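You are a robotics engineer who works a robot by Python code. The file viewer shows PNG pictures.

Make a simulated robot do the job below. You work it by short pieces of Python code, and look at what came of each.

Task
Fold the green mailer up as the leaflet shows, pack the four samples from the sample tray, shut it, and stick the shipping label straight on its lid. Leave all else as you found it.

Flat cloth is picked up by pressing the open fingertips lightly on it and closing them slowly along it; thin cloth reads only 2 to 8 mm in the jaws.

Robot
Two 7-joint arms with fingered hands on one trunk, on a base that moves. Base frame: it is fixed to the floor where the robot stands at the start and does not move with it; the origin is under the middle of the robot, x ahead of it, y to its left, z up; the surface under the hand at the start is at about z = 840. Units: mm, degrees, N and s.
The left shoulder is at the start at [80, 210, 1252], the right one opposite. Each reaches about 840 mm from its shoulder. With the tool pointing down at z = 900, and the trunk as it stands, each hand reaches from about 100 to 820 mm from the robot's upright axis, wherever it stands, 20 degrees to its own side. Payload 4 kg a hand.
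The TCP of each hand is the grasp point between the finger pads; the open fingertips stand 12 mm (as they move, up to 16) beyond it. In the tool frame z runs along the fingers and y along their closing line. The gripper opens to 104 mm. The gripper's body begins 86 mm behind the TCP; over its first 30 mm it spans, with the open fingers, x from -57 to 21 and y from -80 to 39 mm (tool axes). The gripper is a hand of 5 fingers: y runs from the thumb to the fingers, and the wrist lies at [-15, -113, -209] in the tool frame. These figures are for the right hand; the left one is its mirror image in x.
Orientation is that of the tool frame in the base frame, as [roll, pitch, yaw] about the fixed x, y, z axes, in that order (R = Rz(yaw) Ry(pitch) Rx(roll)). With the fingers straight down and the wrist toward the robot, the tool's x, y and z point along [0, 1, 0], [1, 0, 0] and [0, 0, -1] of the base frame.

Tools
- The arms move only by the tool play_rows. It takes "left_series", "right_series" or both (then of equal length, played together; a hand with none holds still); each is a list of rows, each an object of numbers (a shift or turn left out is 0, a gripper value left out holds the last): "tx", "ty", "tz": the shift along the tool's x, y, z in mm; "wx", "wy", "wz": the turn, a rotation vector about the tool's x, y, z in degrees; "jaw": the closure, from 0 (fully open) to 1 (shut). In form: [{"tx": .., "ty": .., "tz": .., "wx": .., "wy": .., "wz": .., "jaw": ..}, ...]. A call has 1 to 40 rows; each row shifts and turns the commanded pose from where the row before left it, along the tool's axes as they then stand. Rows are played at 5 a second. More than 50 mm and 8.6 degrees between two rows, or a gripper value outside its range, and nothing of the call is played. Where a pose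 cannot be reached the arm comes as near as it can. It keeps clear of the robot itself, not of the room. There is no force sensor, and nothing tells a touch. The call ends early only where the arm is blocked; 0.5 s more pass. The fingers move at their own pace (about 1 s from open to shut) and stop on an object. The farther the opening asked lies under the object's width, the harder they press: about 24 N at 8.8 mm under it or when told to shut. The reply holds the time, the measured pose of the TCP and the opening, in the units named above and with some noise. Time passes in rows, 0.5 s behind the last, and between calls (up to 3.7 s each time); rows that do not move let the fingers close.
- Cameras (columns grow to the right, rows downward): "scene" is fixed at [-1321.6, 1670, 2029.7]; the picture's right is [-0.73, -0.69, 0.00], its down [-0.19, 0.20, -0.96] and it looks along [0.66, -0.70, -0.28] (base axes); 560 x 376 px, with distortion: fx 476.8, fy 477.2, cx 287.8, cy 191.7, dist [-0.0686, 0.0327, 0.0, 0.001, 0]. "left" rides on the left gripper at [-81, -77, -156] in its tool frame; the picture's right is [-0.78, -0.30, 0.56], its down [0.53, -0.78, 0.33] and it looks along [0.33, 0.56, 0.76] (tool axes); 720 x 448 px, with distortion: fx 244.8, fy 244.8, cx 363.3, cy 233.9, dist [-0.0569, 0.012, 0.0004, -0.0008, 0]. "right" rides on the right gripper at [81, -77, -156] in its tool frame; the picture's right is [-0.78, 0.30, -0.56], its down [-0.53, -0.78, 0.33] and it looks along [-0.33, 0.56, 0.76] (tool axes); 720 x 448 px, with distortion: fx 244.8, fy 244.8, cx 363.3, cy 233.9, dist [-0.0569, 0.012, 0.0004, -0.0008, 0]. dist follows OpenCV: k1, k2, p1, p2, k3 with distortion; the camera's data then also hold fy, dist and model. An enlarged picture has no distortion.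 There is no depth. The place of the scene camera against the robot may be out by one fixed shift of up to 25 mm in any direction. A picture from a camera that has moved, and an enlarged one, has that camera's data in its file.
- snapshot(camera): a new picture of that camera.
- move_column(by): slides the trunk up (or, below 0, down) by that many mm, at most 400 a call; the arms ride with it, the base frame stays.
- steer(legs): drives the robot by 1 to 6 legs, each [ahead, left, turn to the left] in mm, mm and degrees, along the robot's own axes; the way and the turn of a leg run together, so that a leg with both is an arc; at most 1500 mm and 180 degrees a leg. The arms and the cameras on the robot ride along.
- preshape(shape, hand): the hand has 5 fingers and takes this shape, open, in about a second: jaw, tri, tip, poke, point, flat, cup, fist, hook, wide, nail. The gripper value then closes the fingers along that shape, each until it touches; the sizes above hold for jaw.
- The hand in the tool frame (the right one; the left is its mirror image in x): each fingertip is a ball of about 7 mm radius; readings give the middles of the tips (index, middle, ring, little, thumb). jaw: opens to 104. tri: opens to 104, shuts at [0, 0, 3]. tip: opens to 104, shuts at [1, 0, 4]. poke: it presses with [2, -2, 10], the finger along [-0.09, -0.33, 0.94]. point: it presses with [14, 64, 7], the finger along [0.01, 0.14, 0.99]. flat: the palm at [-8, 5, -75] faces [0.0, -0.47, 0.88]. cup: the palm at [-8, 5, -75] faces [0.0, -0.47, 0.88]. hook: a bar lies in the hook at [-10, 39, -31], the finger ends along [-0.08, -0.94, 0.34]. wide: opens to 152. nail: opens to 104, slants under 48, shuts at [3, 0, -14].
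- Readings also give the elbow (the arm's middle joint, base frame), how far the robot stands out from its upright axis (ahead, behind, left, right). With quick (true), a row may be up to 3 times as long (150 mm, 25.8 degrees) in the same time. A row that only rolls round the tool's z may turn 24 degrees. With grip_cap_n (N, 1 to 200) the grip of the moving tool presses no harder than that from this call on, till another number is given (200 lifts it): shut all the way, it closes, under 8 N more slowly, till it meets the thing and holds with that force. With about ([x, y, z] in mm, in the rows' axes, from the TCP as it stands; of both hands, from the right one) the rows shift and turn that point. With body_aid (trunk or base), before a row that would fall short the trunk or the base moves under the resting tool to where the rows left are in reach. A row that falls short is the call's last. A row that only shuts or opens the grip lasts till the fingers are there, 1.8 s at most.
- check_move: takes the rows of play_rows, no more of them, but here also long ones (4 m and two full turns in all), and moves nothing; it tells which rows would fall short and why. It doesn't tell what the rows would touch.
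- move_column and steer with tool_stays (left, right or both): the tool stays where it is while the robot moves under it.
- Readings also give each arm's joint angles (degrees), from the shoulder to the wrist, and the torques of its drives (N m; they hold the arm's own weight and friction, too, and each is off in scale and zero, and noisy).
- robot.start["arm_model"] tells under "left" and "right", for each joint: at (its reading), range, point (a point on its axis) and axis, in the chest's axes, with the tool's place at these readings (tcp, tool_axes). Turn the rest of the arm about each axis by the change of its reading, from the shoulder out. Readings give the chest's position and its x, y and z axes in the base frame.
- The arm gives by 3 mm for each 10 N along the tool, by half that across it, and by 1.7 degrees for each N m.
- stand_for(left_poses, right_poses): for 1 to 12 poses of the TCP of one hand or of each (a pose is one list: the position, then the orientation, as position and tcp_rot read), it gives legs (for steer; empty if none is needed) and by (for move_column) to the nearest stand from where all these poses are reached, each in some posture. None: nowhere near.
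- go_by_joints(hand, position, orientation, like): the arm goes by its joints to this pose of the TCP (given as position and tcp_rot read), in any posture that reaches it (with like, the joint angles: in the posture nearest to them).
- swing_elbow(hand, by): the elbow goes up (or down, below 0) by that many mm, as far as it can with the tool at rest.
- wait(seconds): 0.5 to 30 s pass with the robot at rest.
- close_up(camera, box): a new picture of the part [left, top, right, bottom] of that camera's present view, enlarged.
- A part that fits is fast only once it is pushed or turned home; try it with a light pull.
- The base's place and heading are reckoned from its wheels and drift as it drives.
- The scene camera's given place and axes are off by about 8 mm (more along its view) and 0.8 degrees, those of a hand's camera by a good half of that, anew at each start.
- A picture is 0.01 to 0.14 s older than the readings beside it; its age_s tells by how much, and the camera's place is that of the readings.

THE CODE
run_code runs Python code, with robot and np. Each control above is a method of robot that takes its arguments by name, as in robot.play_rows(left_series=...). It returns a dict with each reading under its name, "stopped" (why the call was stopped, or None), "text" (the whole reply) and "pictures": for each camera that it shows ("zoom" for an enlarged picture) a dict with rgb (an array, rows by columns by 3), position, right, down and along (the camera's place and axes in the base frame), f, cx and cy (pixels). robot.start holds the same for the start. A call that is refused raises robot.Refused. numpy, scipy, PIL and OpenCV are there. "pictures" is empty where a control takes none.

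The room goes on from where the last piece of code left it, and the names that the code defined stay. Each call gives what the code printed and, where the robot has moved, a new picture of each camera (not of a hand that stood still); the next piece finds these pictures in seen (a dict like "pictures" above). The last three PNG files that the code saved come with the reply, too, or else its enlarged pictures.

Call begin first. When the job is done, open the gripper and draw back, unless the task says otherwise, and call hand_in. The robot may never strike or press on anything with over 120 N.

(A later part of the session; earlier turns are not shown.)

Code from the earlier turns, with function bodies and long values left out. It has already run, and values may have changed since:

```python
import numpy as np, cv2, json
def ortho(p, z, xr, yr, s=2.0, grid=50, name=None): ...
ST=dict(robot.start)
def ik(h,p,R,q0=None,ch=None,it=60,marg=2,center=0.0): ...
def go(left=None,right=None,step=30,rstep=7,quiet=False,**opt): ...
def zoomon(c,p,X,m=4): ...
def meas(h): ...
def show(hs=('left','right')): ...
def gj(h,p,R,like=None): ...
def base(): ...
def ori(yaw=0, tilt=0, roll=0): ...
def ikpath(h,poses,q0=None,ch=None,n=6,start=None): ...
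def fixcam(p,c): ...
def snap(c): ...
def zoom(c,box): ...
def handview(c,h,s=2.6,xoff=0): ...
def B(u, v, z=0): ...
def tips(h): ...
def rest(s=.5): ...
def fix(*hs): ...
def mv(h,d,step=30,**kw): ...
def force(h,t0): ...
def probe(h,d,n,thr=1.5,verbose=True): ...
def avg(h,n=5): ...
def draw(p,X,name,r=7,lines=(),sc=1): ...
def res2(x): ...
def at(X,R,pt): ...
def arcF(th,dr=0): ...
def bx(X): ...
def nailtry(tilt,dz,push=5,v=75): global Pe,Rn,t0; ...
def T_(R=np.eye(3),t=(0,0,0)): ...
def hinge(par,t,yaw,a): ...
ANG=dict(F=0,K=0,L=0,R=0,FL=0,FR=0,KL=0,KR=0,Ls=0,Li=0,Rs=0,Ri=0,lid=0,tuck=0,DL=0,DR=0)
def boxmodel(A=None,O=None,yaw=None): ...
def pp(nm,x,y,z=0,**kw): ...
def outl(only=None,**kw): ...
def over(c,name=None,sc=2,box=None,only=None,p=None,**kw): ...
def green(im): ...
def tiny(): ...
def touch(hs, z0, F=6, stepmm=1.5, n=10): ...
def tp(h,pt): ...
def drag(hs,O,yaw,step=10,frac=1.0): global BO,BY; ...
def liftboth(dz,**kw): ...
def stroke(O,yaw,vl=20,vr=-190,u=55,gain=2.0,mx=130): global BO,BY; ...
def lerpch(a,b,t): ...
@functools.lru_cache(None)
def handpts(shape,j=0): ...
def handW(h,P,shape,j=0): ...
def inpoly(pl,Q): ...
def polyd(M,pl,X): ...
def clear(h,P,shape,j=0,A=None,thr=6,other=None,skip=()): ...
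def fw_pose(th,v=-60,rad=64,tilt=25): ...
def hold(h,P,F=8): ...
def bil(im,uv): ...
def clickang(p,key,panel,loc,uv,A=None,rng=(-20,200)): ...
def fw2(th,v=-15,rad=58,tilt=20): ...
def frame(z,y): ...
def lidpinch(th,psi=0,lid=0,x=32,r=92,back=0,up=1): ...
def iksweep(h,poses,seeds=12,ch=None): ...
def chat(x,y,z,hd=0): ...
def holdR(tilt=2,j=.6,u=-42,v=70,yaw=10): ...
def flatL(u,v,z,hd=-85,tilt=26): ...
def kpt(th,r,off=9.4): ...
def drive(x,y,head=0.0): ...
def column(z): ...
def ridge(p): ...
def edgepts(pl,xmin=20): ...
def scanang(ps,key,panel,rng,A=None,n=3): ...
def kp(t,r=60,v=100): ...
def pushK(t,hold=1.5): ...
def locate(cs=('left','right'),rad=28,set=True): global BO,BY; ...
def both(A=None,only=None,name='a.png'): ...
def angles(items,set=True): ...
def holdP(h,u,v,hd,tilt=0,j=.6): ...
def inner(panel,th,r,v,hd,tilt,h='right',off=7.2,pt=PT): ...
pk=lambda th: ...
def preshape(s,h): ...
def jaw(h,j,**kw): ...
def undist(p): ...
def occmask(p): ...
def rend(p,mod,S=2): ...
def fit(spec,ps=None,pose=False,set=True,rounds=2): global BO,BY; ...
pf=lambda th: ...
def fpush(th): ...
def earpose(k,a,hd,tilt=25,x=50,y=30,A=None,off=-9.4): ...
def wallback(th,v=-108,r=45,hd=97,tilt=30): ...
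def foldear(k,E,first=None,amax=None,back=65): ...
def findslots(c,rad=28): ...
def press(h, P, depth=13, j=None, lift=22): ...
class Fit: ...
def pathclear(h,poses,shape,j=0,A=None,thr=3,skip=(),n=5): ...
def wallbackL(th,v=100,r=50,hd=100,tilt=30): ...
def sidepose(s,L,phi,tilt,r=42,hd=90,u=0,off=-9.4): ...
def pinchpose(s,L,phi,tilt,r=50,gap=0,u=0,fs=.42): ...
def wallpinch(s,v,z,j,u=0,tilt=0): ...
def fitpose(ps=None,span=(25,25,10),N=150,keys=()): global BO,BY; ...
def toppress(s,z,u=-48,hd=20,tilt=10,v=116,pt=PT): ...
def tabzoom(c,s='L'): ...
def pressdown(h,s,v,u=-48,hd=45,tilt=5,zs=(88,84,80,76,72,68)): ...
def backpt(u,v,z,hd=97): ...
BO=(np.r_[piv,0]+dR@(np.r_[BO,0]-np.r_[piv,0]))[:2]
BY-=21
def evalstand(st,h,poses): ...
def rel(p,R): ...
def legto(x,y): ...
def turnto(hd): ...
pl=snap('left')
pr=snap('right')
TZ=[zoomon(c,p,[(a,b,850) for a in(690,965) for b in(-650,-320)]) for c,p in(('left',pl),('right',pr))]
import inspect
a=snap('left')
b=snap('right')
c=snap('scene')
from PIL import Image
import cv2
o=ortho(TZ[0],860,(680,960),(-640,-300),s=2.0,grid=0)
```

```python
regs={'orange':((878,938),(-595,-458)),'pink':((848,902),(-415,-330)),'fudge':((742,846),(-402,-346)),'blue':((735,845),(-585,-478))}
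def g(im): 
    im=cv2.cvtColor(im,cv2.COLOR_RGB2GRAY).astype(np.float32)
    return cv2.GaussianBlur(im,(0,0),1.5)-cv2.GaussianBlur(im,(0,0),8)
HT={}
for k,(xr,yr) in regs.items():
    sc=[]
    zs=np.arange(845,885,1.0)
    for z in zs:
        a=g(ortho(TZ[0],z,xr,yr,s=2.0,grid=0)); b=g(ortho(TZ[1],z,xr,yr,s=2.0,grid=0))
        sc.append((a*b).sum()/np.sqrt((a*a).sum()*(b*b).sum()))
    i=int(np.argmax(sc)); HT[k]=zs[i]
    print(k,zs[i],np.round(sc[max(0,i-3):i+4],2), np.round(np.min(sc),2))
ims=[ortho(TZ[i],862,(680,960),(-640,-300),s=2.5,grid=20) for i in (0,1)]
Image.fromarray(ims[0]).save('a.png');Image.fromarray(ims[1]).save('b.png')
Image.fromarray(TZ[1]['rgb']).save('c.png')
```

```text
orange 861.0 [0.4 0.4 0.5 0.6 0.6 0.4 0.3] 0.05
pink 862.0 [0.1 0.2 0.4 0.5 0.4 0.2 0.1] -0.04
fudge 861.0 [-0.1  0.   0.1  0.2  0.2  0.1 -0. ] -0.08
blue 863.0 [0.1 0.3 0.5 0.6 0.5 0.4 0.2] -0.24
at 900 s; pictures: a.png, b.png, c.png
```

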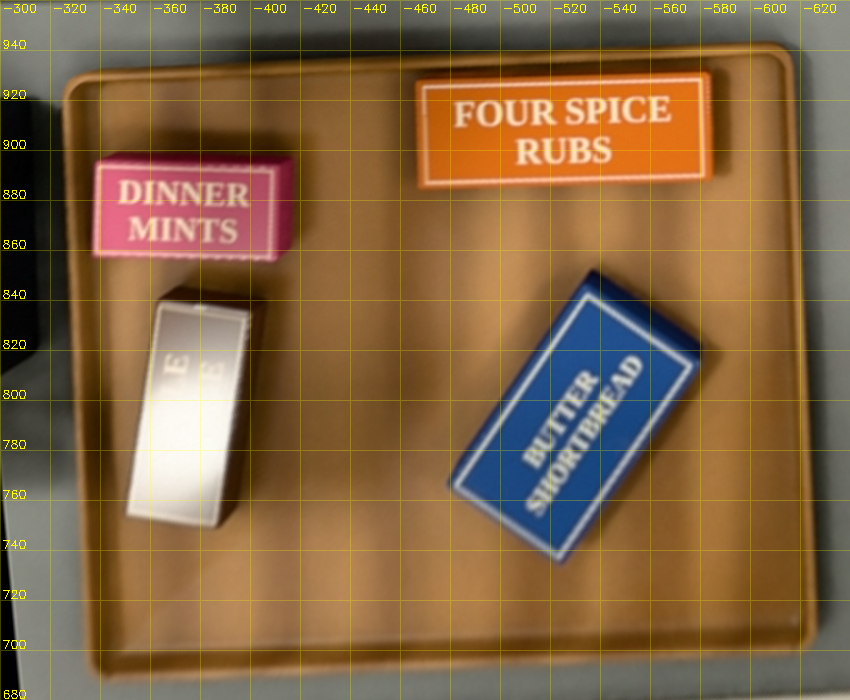

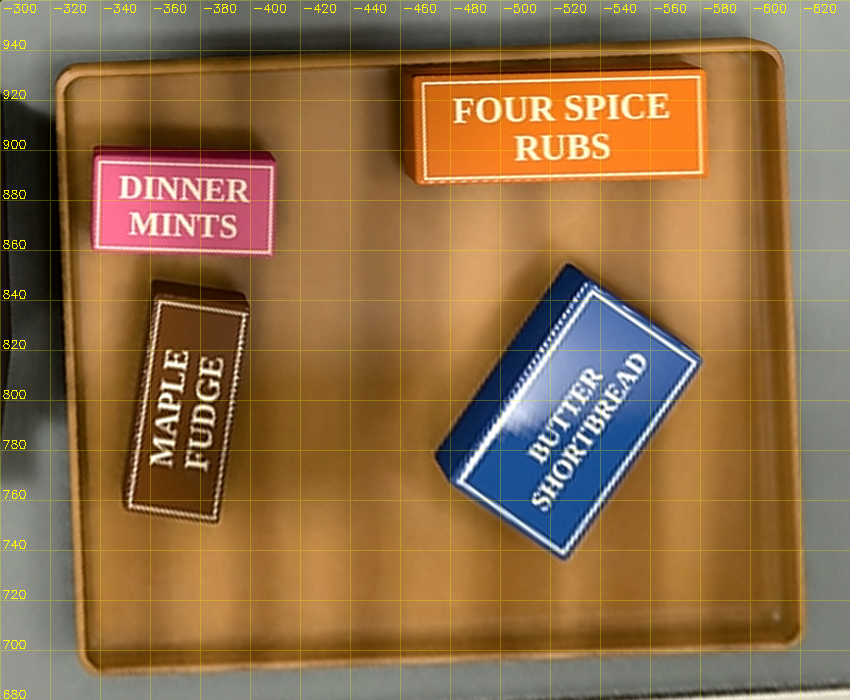

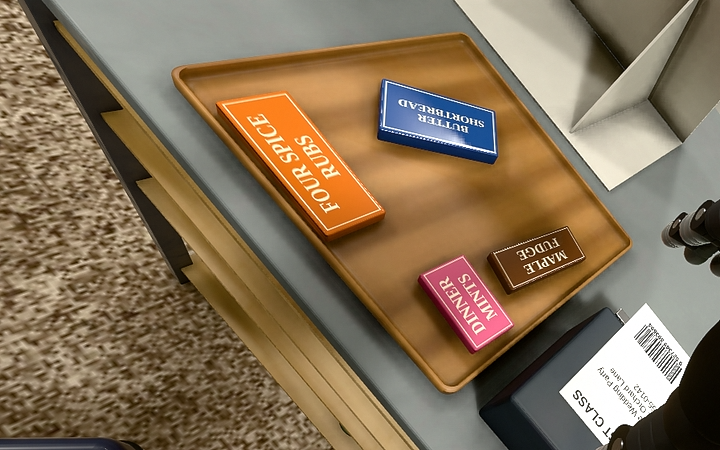

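```python
for i in (0,1): print(TZ[i]['position'])
def depth(cam,top,bot,z=862):
    C=np.array(cam['position']); t=np.array(top)-C[:2]; b=np.array(bot)-C[:2]
    k=np.dot(t,b)/np.dot(b,b); return C[2]+(z-C[2])*k
print('floor blue',depth(TZ[1],(766.5,-482),(777.5,-474)),depth(TZ[1],(846.5,-537.5),(854,-527.5)), 'fudge',depth(TZ[1],(841,-362),(847.5,-360.5)), depth(TZ[0],(837,-400),(840,-406.5)),'pink',depth(TZ[0],(856,-409.5),(859,-416)))
for nm,(xr,yr) in {'rimL':((720,900),(-345,-315)),'rimR':((720,900),(-630,-595)),'rimF':((925,950),(-600,-350))}.items():
    sc=[]; zs=np.arange(842,870,1.0)
    for z in zs:
        a=g(ortho(TZ[0],z,xr,yr,s=2.0,grid=0)); b=g(ortho(TZ[1],z,xr,yr,s=2.0,grid=0))
        sc.append((a*b).sum()/np.sqrt((a*a).sum()*(b*b).sum()))
    print(nm,zs[np.argmax(sc)],round(max(sc),2))
print(ori(0,0,10)); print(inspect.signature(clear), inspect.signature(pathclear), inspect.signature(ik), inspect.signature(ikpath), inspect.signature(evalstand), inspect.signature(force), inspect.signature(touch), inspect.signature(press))
for h in ('left','right'): print(tips(h))
print(ST.keys())
print(base())
```

```text
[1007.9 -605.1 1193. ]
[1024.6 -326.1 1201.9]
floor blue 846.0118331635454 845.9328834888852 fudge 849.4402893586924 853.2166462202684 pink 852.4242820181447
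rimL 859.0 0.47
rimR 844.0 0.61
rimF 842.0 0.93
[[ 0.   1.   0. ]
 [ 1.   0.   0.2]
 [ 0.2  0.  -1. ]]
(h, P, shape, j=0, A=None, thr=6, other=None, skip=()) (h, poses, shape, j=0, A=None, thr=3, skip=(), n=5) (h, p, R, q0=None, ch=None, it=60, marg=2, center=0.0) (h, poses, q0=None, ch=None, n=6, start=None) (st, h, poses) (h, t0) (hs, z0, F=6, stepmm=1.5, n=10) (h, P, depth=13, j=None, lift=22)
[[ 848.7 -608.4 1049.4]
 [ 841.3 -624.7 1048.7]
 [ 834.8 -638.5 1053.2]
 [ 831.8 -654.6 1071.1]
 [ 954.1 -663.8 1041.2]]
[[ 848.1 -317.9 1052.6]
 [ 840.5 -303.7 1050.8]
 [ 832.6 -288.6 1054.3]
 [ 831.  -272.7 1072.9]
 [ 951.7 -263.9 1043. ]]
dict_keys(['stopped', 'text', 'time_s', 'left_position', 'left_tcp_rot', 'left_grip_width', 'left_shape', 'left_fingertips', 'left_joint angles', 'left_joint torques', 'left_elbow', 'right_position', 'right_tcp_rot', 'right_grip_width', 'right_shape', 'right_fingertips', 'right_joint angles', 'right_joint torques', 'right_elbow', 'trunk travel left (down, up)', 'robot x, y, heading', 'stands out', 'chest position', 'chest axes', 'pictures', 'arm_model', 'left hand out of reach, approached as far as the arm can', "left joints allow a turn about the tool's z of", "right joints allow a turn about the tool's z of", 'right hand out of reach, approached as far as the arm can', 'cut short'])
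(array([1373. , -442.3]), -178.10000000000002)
at 900 s; pictures: none, as the robot has not moved
```

```python
cb=np.array([(767,-481),(845.5,-536),(815.5,-580),(736,-525)]); c=cb.mean(0); d=(cb[1]-cb[0]+cb[2]-cb[3])/2; w=(cb[2]-cb[1]+cb[3]-cb[0])/2
print(c,np.linalg.norm(d),np.linalg.norm(w),np.degrees(np.arctan2(d[1],d[0])),np.degrees(np.arctan2(w[1],w[0])))
Rb=ori(235,0,0); Pb=np.array([c[0],c[1],862.])
print(ik('right',Pb,Rb)); print(ik('right',Pb+[0,0,80],Rb))
Ro=ori(91.3,0,0); Po=np.array([910,-524.8,860.])
print(ik('left',Po,Ro)); print(ik('left',Po+[0,0,100],Ro))
```

```text
[ 791.  -530.5] 96.26006440887103 53.53737012592232 -34.845733419799735 -124.72899627952091
(array([ -0. ,  45.1, -47.4,  53.7,  44. , -52.3, -21.2]), 0.016833533477818026)
(array([  1.5,  49.2, -45.2,  63.6,  42.6, -64.3, -15.5]), 0.025366913177138403)
(array([ 29.1,  31.8, -53.9,  75.9,  59.1, -81.1, -69.1]), 0.0006698315880237029)
(array([ 27.8,  39.6, -50.1,  86.6,  63.6, -92. , -56.7]), 0.0012744710461654403)
at 900 s; pictures: none, as the robot has not moved
```

```python
r=go(right=[(np.array([850,-420,1020.]),ori(225,0,0),0.25),(Pb+[0,0,60],Rb,0.25)]); print(r['bad'])
rest(0.6); fix('right'); show(); print(tips('right'))
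p=snap('right'); z=zoomon('right',p,np.array([[740,-480,862],[850,-480,862],[850,-590,862],[740,-590,862.]]))
o=ortho(z,862.5,(720,870),(-605,-455),s=4,grid=10,name='a.png')
pl=snap('left'); z2=zoomon('left',pl,np.array([[740,-480,862],[850,-480,862],[850,-590,862],[740,-590,862.],[790,-530,950]]))
Image.fromarray(z2['rgb']).save('b.png')
```

```text
right p [ 790.2 -525.4  920.3] rel [   0.2   -0.2 -124.9] err [-0.8  5.1 -1.7] 0.3 w 79.2 q [  1.  46. -43.  62.  41. -62. -19.]
False
left p [ 900.  -639.3 1047.6] rel [ -0.2  -5.  155.1] err [ 0.   0.7 -2.4] 0.2 w 96.5 q [ 40.  30. -40. 116.  34. -95.  -8.]
right p [ 791.4 -532.   922.9] rel [  -0.1    0.1 -125. ] err [ 0.4 -1.5  0.9] 0.1 w 79.2 q [  0.  47. -43.  62.  40. -62. -18.]
[[ 770.4 -574.1  917.8]
 [ 755.9 -562.8  920.2]
 [ 741.3 -554.5  922.5]
 [ 729.3 -546.2  936.9]
 [ 818.2 -493.4  919.8]]
at 908 s; pictures: scene, right, a.png, b.png
```

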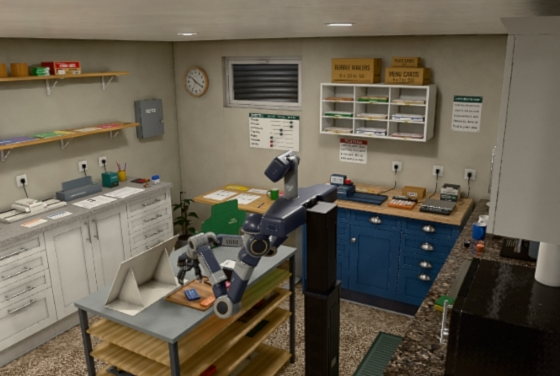

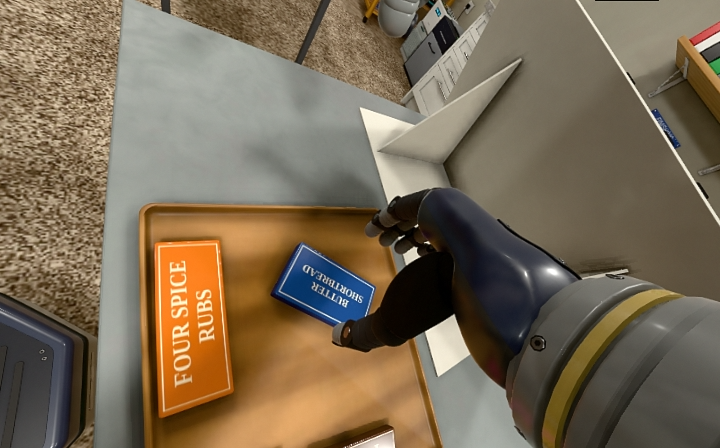

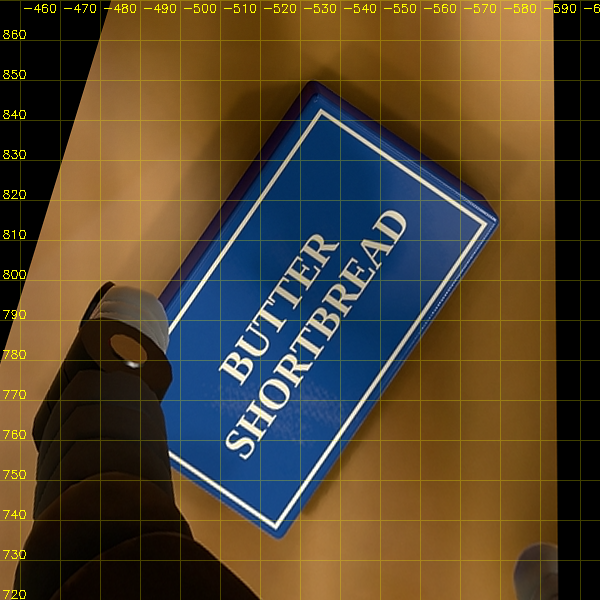

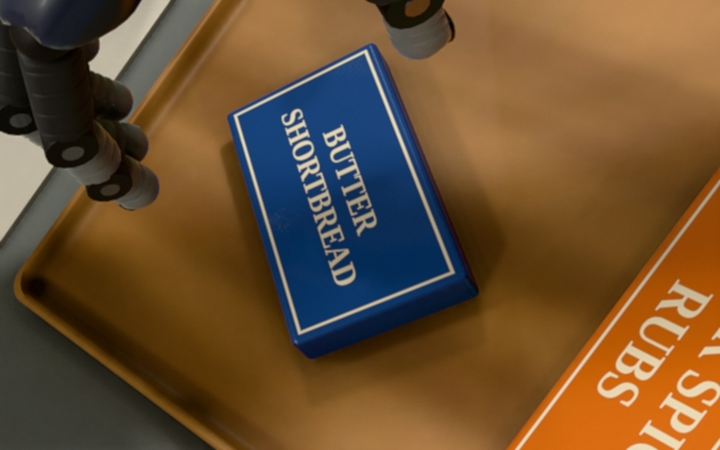

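```python
G=np.array([791,-530.,859.])+Rb[:,0]*3
r=go(right=[(G+[0,0,15],Rb,0.27)],step=15); rest(0.4); fix('right')
r=go(right=[(G,Rb)],step=6); rest(0.4); show(); print(tips('right'))
jaw('right',0.75,grip_cap_n=15); rest(0.6); show(); print(tips('right'))
GB=meas('right')
r=go(right=[(G+[0,0,40],Rb)],step=8); rest(0.4); show()
pl=snap('left'); z2=zoomon('left',pl,np.array([[740,-480,862],[850,-480,862],[850,-590,862],[740,-590,862.],[790,-530,950]]))
Image.fromarray(z2['rgb']).save('b.png')
```

```text
right p [ 793.2 -533.4  872.8] rel [  -0.1    0.1 -125. ] err [-0.3 -1.7 -1.2] 0.1 w 77.5 q [ -1.  44. -43.  56.  40. -55. -21.]
Traceback (most recent call last):
  File "code118", line 2, in <module>
    r=go(right=[(G+[0,0,15],Rb,0.27)],step=15); rest(0.4); fix('right')
                                                ~~~~^^^^^
  File "code22", line 7, in rest
    def rest(s=.5): return upd(robot.wait(seconds=s))
                               ~~~~~~~~~~^^^^^^^^^^^
Refused: 0.4 is not a number from 0.5 to 30
at 911 s; pictures: scene, right
```

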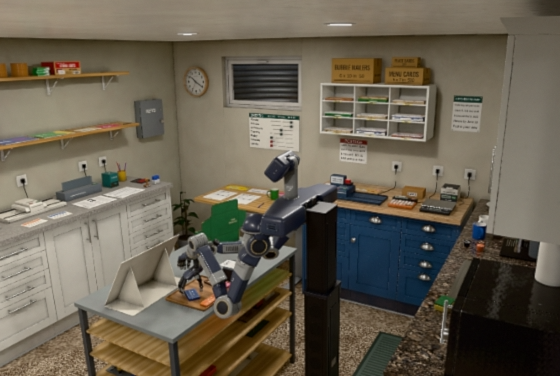

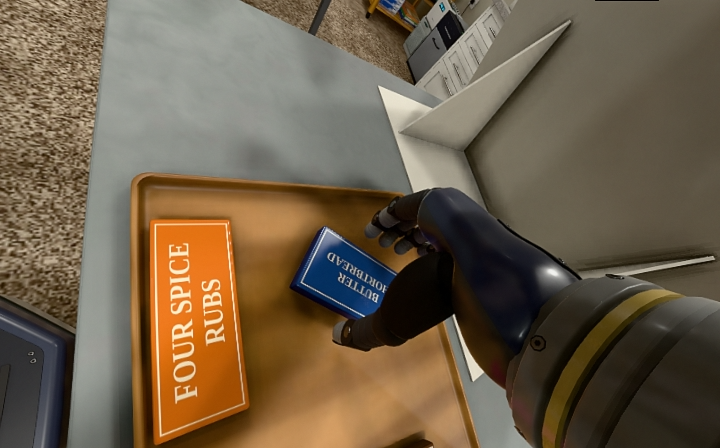

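```python
fix('right')
r=go(right=[(G,Rb)],step=6); rest(0.5); show(); print(tips('right'))
jaw('right',0.75,grip_cap_n=15); rest(0.6); show(); print(tips('right'))
GB=meas('right')
r=go(right=[(G+[0,0,40],Rb)],step=8); rest(0.5); show()
pl=snap('left'); z2=zoomon('left',pl,np.array([[740,-480,862],[850,-480,862],[850,-590,862],[740,-590,862.],[790,-530,950]]))
Image.fromarray(z2['rgb']).save('b.png')
```

```text
right p [ 794.6 -532.3  860.5] rel [  -0.1    0.1 -125. ] err [ 1.1 -0.6  1.5] 0.1 w 77.5 q [ -2.  43. -43.  55.  41. -54. -22.]
left p [ 900.  -638.9 1047.6] rel [ -0.2  -5.  155.1] err [ 0.   1.1 -2.4] 0.2 w 96.5 q [ 40.  30. -40. 116.  34. -95.  -8.]
right p [ 794.7 -532.3  860.7] rel [  -0.1    0.1 -125. ] err [ 1.2 -0.6  1.7] 0.1 w 77.5 q [ -2.  43. -43.  55.  41. -54. -22.]
[[ 774.1 -572.2  856.6]
 [ 760.8 -563.3  857.1]
 [ 745.3 -553.7  859.6]
 [ 732.6 -546.5  874.7]
 [ 821.1 -495.   857.3]]
left p [ 900.  -639.  1047.6] rel [ -0.2  -5.  155.1] err [-0.   1.  -2.4] 0.2 w 96.5 q [ 40.  30. -40. 116.  34. -95.  -8.]
right p [ 794.7 -532.3  860.5] rel [  -0.1    0.1 -125. ] err [ 1.2 -0.6  1.5] 0.1 w 50.3 q [ -2.  43. -43.  55.  41. -54. -22.]
[[ 782.3 -560.6  856. ]
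 [ 768.3 -551.5  856.8]
 [ 753.7 -542.4  860.6]
 [ 742.9 -531.   872.7]
 [ 815.2 -503.2  857.6]]
right p [ 794.3 -531.1  900.8] rel [  -0.1    0.  -125. ] err [0.8 0.6 1.8] 0.1 w 50.3 q [  0.  45. -44.  60.  41. -59. -18.]
left p [ 900.  -639.  1047.6] rel [ -0.2  -5.  155.1] err [-0.   1.  -2.4] 0.2 w 96.5 q [ 40.  30. -40. 116.  34. -95.  -8.]
right p [ 794.4 -530.9  900.3] rel [  -0.1    0.1 -125. ] err [1.  0.8 1.3] 0.1 w 50.3 q [  0.  45. -44.  60.  41. -59. -18.]
at 920 s; pictures: scene, right, b.png
```

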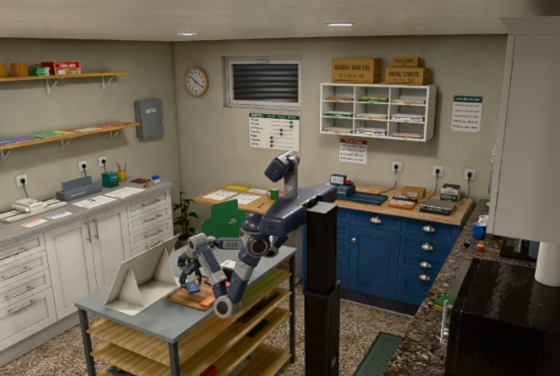

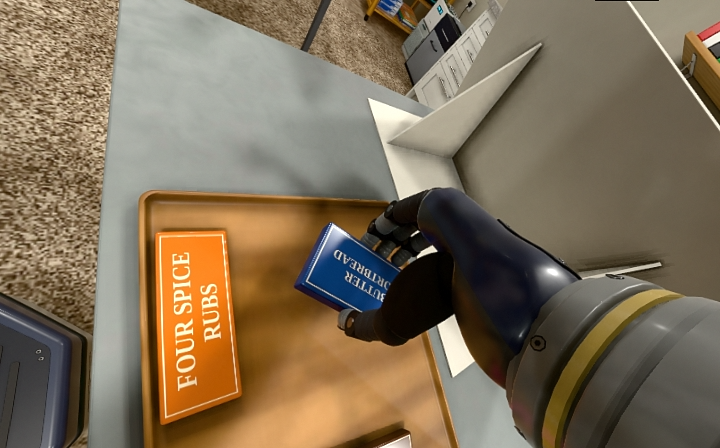

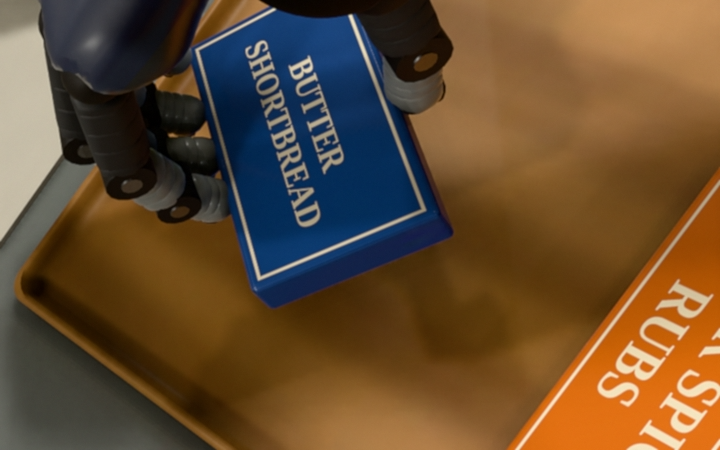

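```python
r=go(right=[(G+[20,20,130],Rb),(np.array([900,-290,1050.]),ori(205,5))],step=20); print(r['bad'])
preshape('wide','left')
r=go(left=[(np.array([910,-560,1000.]),ori(110,0)),(Po+[0,0,60],Ro,0.12)]); print(r['bad'])
rest(0.5); fix('left'); show(); print(tips('left'))
Q=np.array([[870,-450,862],[950,-450,862],[950,-620,862],[870,-620,862.]])
p=snap('left'); z=zoomon('left',p,Q)
o=ortho(z,861,(860,960),(-625,-445),s=4,grid=10,name='a.png')
pl=snap('right'); z2=zoomon('right',pl,np.r_[Q,[[910,-530,950]]])
Image.fromarray(z2['rgb']).save('b.png')
```

```text
right p [ 901.8 -292.5 1051.5] rel [  -0.3   -5.2 -155.1] err [ 1.8 -2.5  1.5] 0.4 w 50.4 q [ 39.  26. -38. 120.  30. -96.  -6.]
False
left p [ 910.3 -522.   920.7] rel [-0.3  0.1 91.3] err [0.3 2.8 0.7] 0.3 w 132.7 q [ 27.  35. -50.  83.  60. -89. -62.]
False
left p [ 911.6 -525.2  921.4] rel [ 0.4 -0.1 91.3] err [ 1.6 -0.4  1.4] 0.4 w 132.8 q [ 28.  34. -50.  84.  60. -89. -62.]
right p [ 901.5 -292.1 1051.8] rel [  -0.3   -5.2 -155.1] err [ 1.5 -2.1  1.8] 0.4 w 50.4 q [ 39.  26. -38. 120.  30. -96.  -6.]
[[ 915.9 -450.9  928.4]
 [ 898.7 -451.6  926.9]
 [ 881.9 -450.6  931.6]
 [ 866.9 -457.2  950.5]
 [ 913.4 -599.1  928.4]]
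at 932 s; pictures: scene, right, left, a.png, b.png
```

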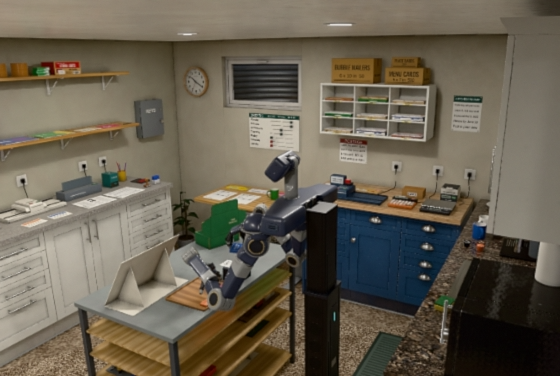

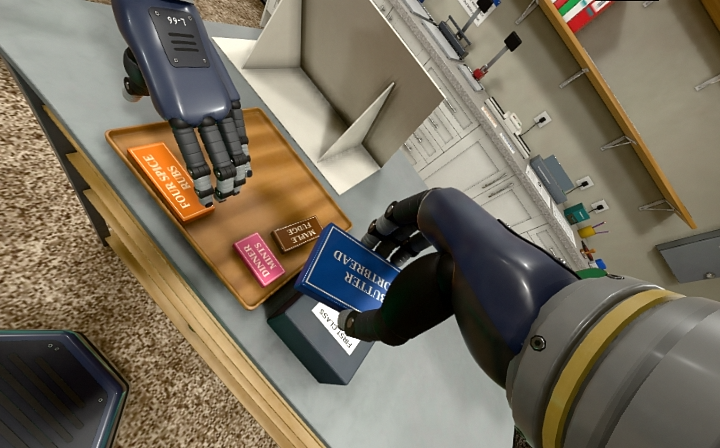

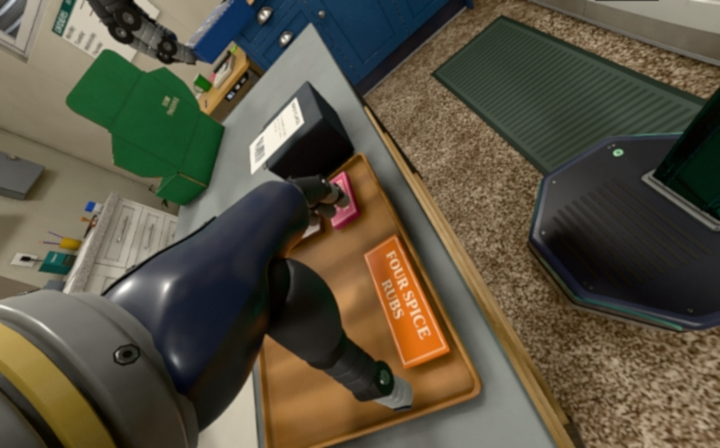

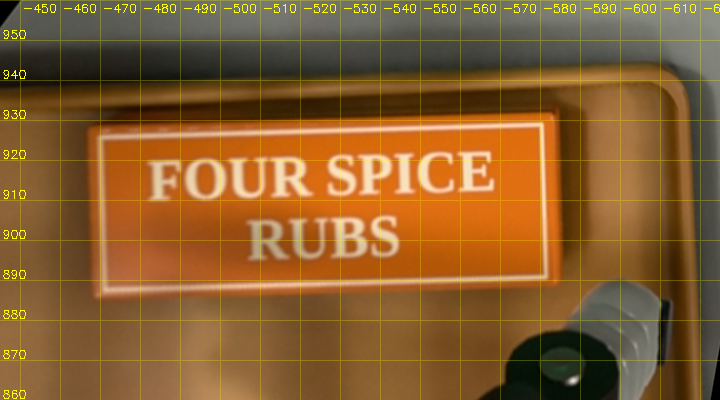

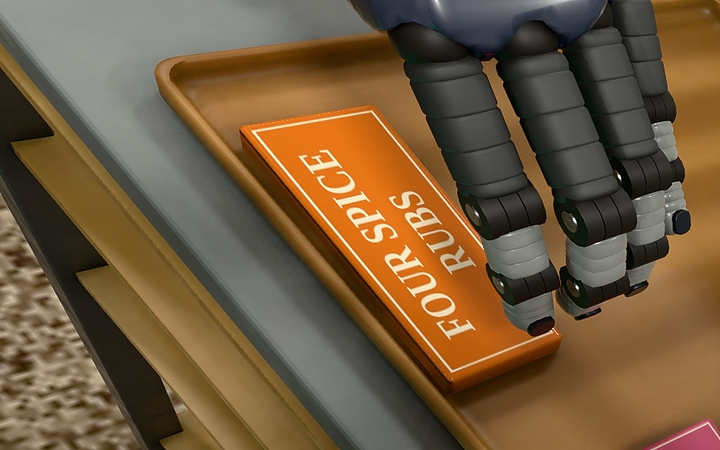

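```python
Ro=ori(91.8,0,0); G=np.array([910.5,-524.8,851.])
r=go(left=[(G+[0,0,25],Ro,0.15)],step=15); rest(0.5); fix('left'); print(tips('left'))
t0=np.array(ST['left_joint torques'])
r=go(left=[(G,Ro)],step=5); rest(0.5); print(tips('left'))
pl=snap('right'); z2=zoomon('right',pl,np.r_[Q,[[910,-530,900]]])
Image.fromarray(z2['rgb']).save('a.png')
jaw('left',0.45,grip_cap_n=15); rest(0.6); show(); print(tips('left'))
GO=meas('left')
r=go(left=[(G+[-4,0,10],Ro),(G+[-8,0,45],Ro)],step=8); rest(0.5); show()
pl=snap('right'); z2=zoomon('right',pl,np.r_[Q,[[910,-530,900]]])
Image.fromarray(z2['rgb']).save('b.png')
```

```text
left p [ 910.6 -524.9  875. ] rel [ 0.2 -0.2 91.8] err [ 0.1 -0.1 -1. ] 0.3 w 129.3 q [ 28.  31. -51.  79.  58. -84. -68.]
[[ 915.2 -454.1  882.3]
 [ 898.3 -454.1  880.6]
 [ 881.  -453.9  884.8]
 [ 865.5 -458.6  904.2]
 [ 913.4 -597.2  882.1]]
left p [ 910.6 -525.6  851.3] rel [-0.1  0.1 91.7] err [ 0.1 -0.8  0.3] 0.2 w 128.8 q [ 28.  30. -53.  75.  58. -80. -70.]
[[ 914.4 -454.2  857. ]
 [ 897.5 -454.2  855.3]
 [ 880.1 -454.   859.5]
 [ 864.6 -458.7  878.9]
 [ 912.6 -597.3  856.8]]
left p [ 910.4 -526.5  852.8] rel [ 0.  -0.1 91.8] err [-0.1 -1.7  1.8] 0.1 w 109.1 q [ 29.  31. -53.  75.  58. -80. -70.]
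right p [ 901.9 -292.  1051.6] rel [  -0.3   -5.2 -155.1] err [ 1.9 -2.   1.6] 0.4 w 50.1 q [ 39.  26. -38. 120.  30. -96.  -6.]
[[ 914.2 -462.8  852.9]
 [ 897.  -463.2  850.3]
 [ 880.2 -464.8  854.1]
 [ 865.5 -473.1  871.5]
 [ 912.5 -592.2  854.5]]
left p [ 902.  -525.4  896.5] rel [ 0.   0.  91.8] err [-0.5 -0.6  0.5] 0.0 w 109.1 q [ 28.  34. -51.  79.  60. -85. -65.]
left p [ 902.  -525.5  896.9] rel [ 0.   0.  91.8] err [-0.5 -0.7  0.9] 0.0 w 109.1 q [ 28.  34. -51.  79.  60. -85. -65.]
right p [ 901.7 -292.  1051.6] rel [  -0.3   -5.2 -155.1] err [ 1.7 -2.   1.6] 0.4 w 50.0 q [ 39.  26. -38. 120.  30. -96.  -6.]
at 940 s; pictures: scene, left, a.png, b.png
```

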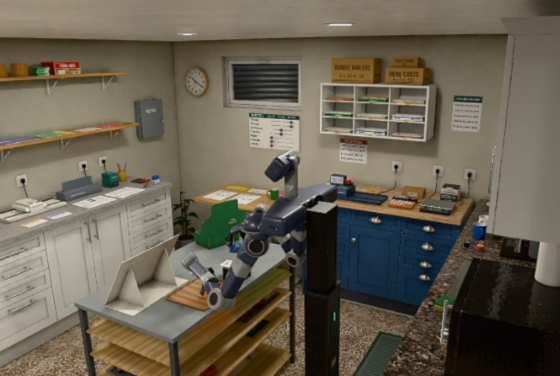

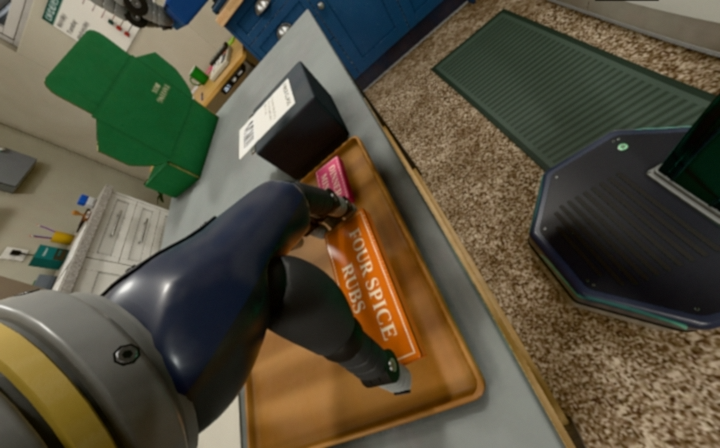

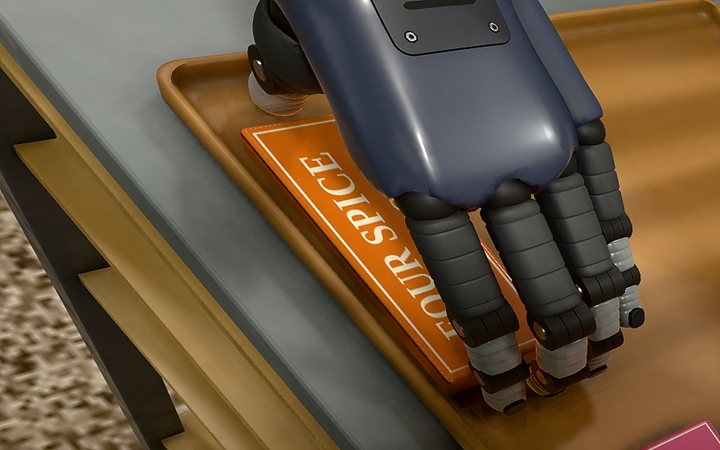

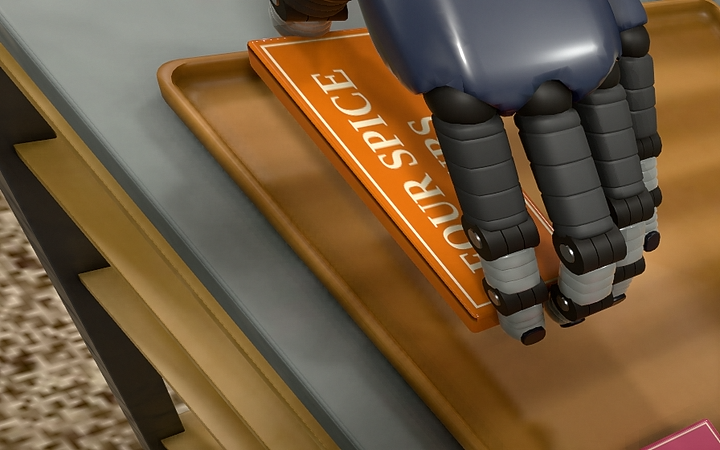

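```python
print(ST['chest position'])
r=go(left=[(np.array([900,-580,1000.]),ori(120,0)), rel([440,190,1090],ori(-15,12))], right=[meas('right'),rel([440,-190,1090],ori(15,12))],step=20,rstep=5); print(r['bad'])
column(1420); show()
print(ST['stands out'], ST['left_elbow'], ST['right_elbow'])
```

```text
[-9.3, 195.5, 1290.1]
left p [ 940.5 -648.4 1089. ] rel [  0.2 -12.  166.7] err [ 0.9 -1.7 -1. ] 0.3 w 108.6 q [ 43.  24. -39. 132.  26. -99.   1.]
right p [ 928.6 -268.3 1093.4] rel [  -0.2  -12.1 -163.1] err [ 1.7 -1.4  3.4] 0.2 w 49.8 q [  43.   23.  -34.  132.   28. -100.   -2.]
False
left p [ 939.2 -648.8 1218.3] rel [  0.1 -12.  166.8] err [0. 0. 0.] 0.0 w 108.6 q [ 44.  24. -41. 132.  26. -98.   2.]
right p [ 927.6 -268.3 1222.2] rel [  -0.2  -12.  -163.1] err [0. 0. 0.] 0.0 w 50.2 q [ 43.  23. -34. 132.  28. -99.  -2.]
[518.0, 270.0, 362.0, 337.0] [39.9, 507.3, 1139.6] [201.9, -52.1, 1138.0]
at 946 s; pictures: scene, right, left
```

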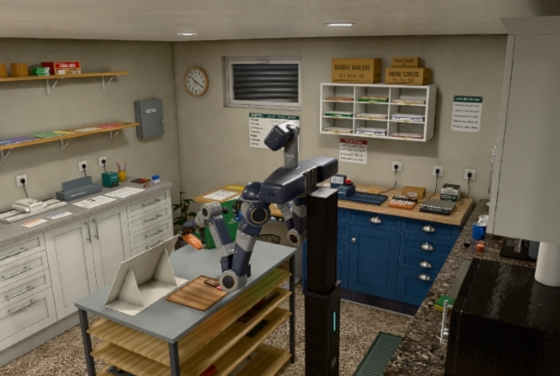

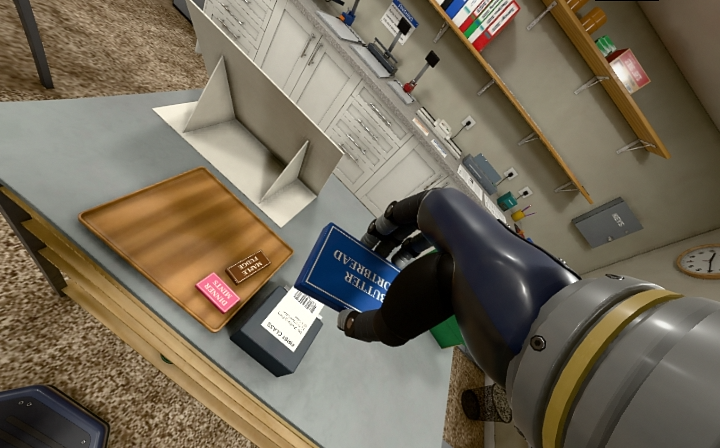

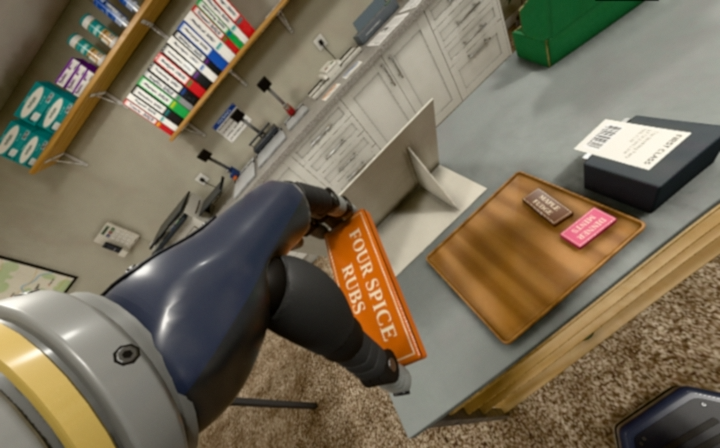

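```python
def tofront(x=-15,y=260,hd=-15.6):
    turnto(-90); legto(1370,700); legto(1100,710); turnto(0); legto(-60,700); legto(-90,560); legto(-90,y); turnto(hd); legto(x,y)
    print(base())
tofront(); show()
```

```text
(array([-19.6, 261.8]), -15.899999999999977)
left p [ 458.5  324.  1218.2] rel [  0.2 -12.2 -31.1] err [0. 0. 0.] 0.0 w 107.3 q [ 45.  24. -40. 131.  28. -97.   0.]
right p [ 354.4  -41.  1221.9] rel [ -0.1 -12.2  -0.8] err [0. 0. 0.] 0.0 w 49.7 q [ 41.  24. -36. 131.  26. -99.  -0.]
at 977 s; pictures: scene, right, left
```

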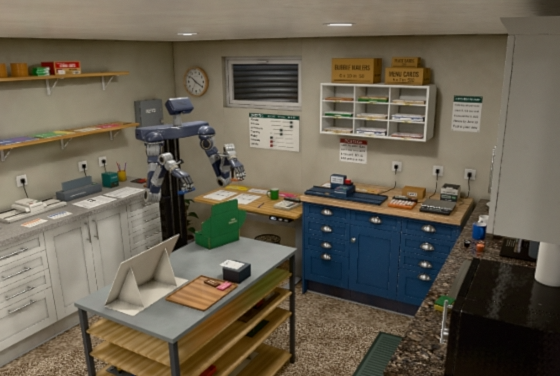

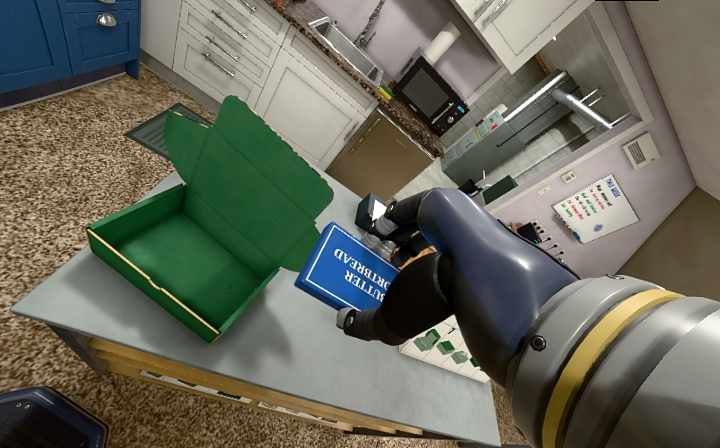

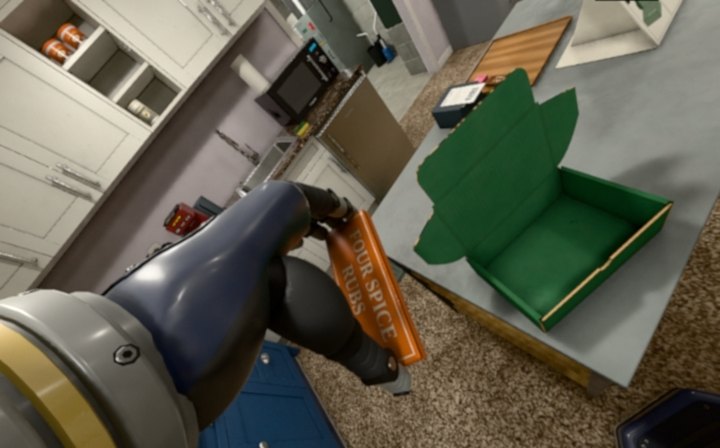

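```python
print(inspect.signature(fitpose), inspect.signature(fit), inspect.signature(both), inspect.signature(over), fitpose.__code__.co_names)
r=go(left=[(B(-110,190,380),ori(BY-25,5))],right=[(B(-110,-190,380),ori(BY+25,5))],step=15,rstep=4)
column(1270); rest(0.5); show()
print(BO,BY,ANG)
both()
```

```text
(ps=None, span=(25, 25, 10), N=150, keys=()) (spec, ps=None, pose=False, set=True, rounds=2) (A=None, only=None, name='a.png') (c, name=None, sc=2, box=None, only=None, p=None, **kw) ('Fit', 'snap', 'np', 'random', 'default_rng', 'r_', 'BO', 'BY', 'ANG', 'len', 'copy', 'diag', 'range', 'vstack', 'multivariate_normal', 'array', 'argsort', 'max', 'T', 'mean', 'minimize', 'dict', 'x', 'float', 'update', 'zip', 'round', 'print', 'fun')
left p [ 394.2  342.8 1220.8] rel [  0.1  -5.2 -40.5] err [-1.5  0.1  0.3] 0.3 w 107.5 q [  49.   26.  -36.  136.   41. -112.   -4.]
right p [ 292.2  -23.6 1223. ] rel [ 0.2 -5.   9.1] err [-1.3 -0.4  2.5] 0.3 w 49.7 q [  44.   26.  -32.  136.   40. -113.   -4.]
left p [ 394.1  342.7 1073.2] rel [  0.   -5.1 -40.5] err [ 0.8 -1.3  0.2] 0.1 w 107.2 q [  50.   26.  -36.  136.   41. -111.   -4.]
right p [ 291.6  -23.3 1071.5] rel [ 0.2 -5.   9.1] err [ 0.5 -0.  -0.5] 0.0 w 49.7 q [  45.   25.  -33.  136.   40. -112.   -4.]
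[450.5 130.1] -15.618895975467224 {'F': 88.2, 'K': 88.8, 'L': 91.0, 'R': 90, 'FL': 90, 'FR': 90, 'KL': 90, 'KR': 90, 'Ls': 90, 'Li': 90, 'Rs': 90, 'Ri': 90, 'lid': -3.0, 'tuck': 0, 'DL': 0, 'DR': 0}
at 982 s; pictures: scene, right, left, a.png
```

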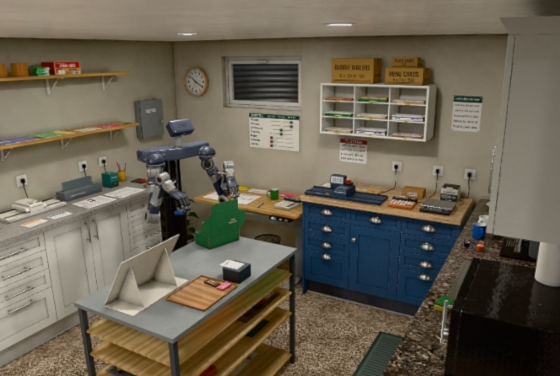

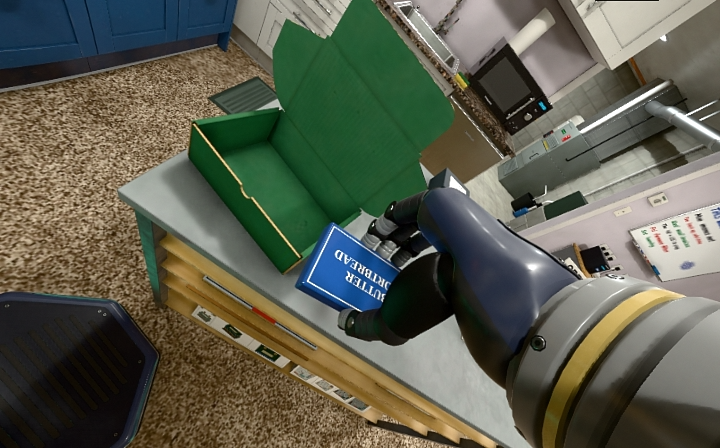

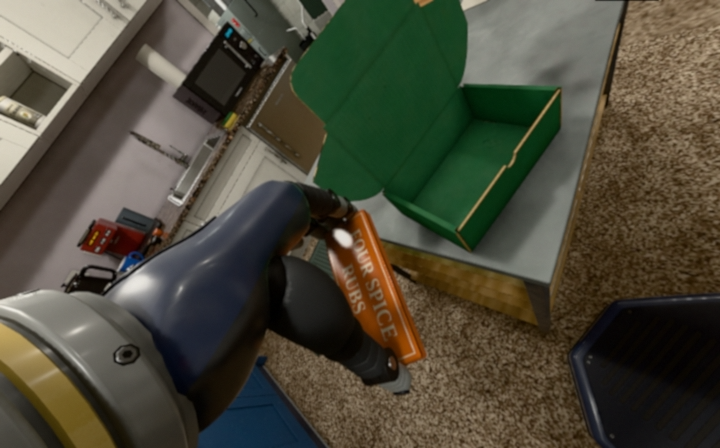

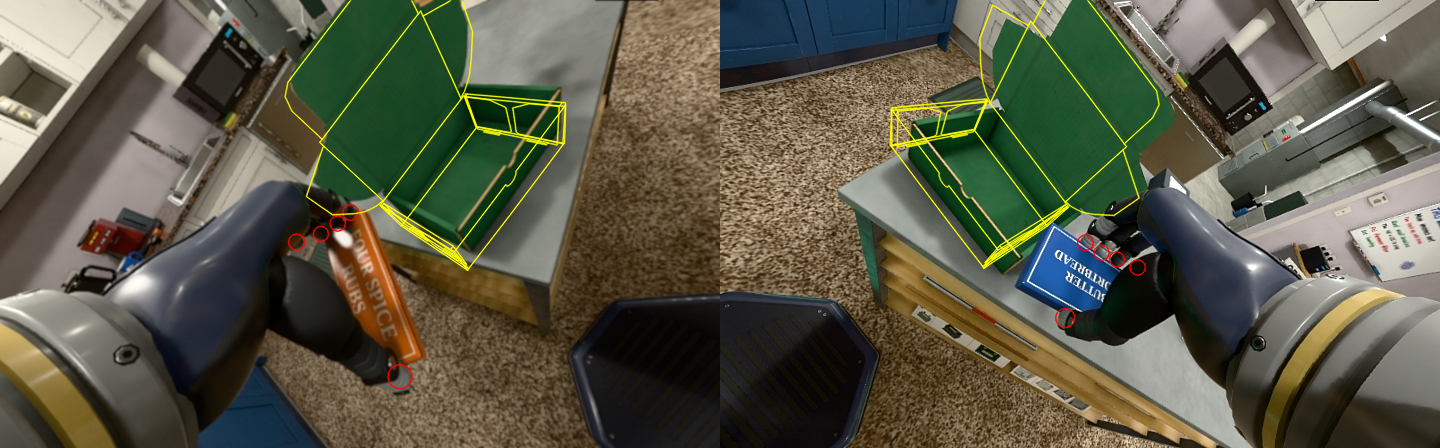

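```python
fitpose(span=(30,30,6),N=200); fitpose(span=(6,6,2),N=100,keys=('lid',)); print(BO,BY,ANG); both()
```

```text
fitpose [460.5 103.5] -14.3 {} 1673
fitpose [460.5 103.5] -14.3 {'lid': -2.8} 1673
[460.5 103.5] -14.299895667305758 {'F': 88.2, 'K': 88.8, 'L': 91.0, 'R': 90, 'FL': 90, 'FR': 90, 'KL': 90, 'KR': 90, 'Ls': 90, 'Li': 90, 'Rs': 90, 'Ri': 90, 'lid': -2.8, 'tuck': 0, 'DL': 0, 'DR': 0}
at 982 s; pictures: a.png
```

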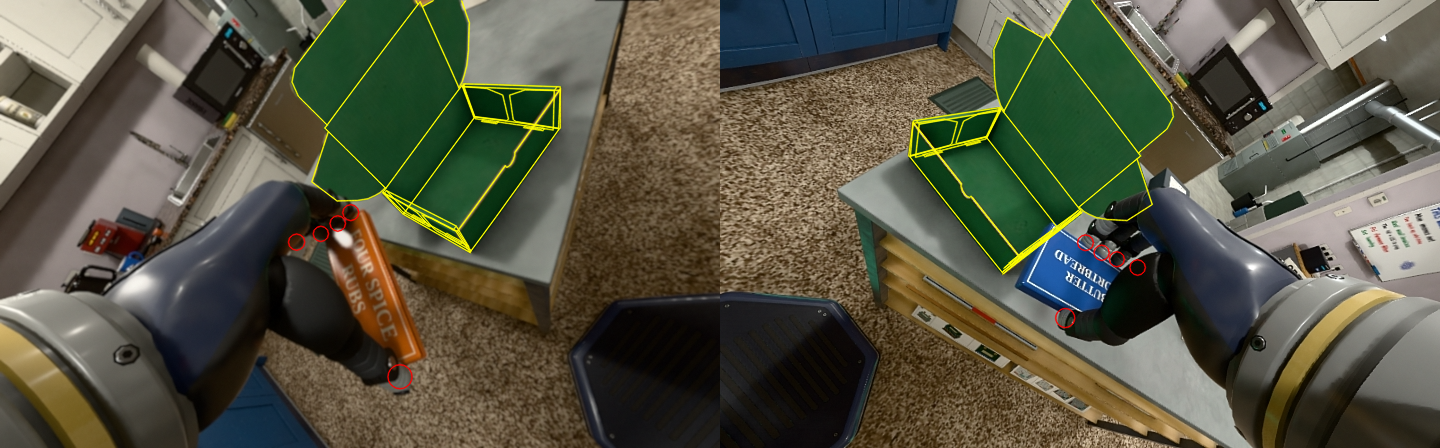

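```python
for u in (0,10,20,25):
    for j in (0.5,0.38):
        print(u,j,clear('right',(B(u,-20,18),ori(BY,0)),'jaw',j,thr=10))
for u in (-30,-10,0,10):
    for v in (0,-15,15):
        try: print('L',u,v,clear('left',(B(u,v,10),ori(BY-90,0)),'wide',0.16,thr=10))
        except Exception as e: print(e)
print(ik('right',B(20,-20,18),ori(BY,0)), ik('right',B(0,-20,130),ori(BY,0)))
print(ik('left',B(-10,0,10),ori(BY-90,0)),ik('left',B(-10,0,130),ori(BY-90,0)))
```

```text
0 0.5 base:index3:5 TABLE:index3:7
0 0.38 base:index3:5 TABLE:index3:7
10 0.5 base:index3:5 TABLE:index3:7
10 0.38 base:index3:5 TABLE:index3:7
20 0.5 base:index3:5 K:index1:2 lid:little1:6 TABLE:index3:7
20 0.38 base:index3:5 K:index1:1 lid:little1:6 TABLE:index3:7
25 0.5 base:index3:5 K:index1:-3 lid:little1:2 TABLE:index3:7
25 0.38 base:index3:5 K:index1:-4 lid:little1:1 TABLE:index3:7
L -30 0 
L -30 -15 Ri:middle3:8
L -30 15 Li:thumb3:6
L -10 0 
L -10 -15 Ri:middle3:8
L -10 15 Li:thumb3:6
L 0 0 
L 0 -15 Ri:index3:8
L 0 15 Li:thumb3:6
L 10 0 
L 10 -15 Ri:index3:8
L 10 15 Li:thumb3:6
(array([ 13. ,  25.5, -52.5,  85.1,  -3.2, -71.7,  40.6]), 0.06977114810921967) (array([  9.6,  33.4, -47.7,  99.9,   2.1, -92.8,  38.8]), 0.08301085376521437)
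(array([ 13.3,  41.3, -54.4,  64.3,  63.8, -70.5, -59.8]), 0.0013392149370890262) (array([ 13.1,  49.9, -49.4,  76.1,  65.6, -84.1, -47. ]), 0.07129715842639044)
at 982 s; pictures: none, as the robot has not moved
```

```python
R0=ori(BY,0)
r=go(right=[(B(-30,-60,170),ori(BY+10,0)),(B(5,3,110),R0)],step=20); rest(.5); fix('right')
r=go(right=[(B(11,3,35),R0)],step=12); rest(.5); fix('right')
t0=np.array(ST['right_joint torques'])
r=go(right=[(B(11,3,17),R0)],step=4); rest(.5); print(bx(meas('right')[0]), force('right',t0))
both()
```

```text
right p [466.  107.2 950. ] rel [ -0.4   0.  -14.1] err [-0.1  2.  -0.5] 0.4 w 49.3 q [  6.  34. -48.  95.   0. -89.  42.]
right p [473.6 102.1 876.5] rel [  0.   -0.3 -14.3] err [ 1.8 -1.5  1. ] 0.3 w 49.3 q [  8.  27. -50.  87.  -5. -76.  43.]
right p [472.9 103.7 859.5] rel [  0.   -0.2 -14.4] err [ 1. -0.  2.] 0.2 w 49.3 q [  8.  25. -50.  85.  -6. -73.  43.]
[11.9  3.6 19. ] [-2.4 -0.  -3.1]
at 993 s; pictures: scene, right, a.png
```

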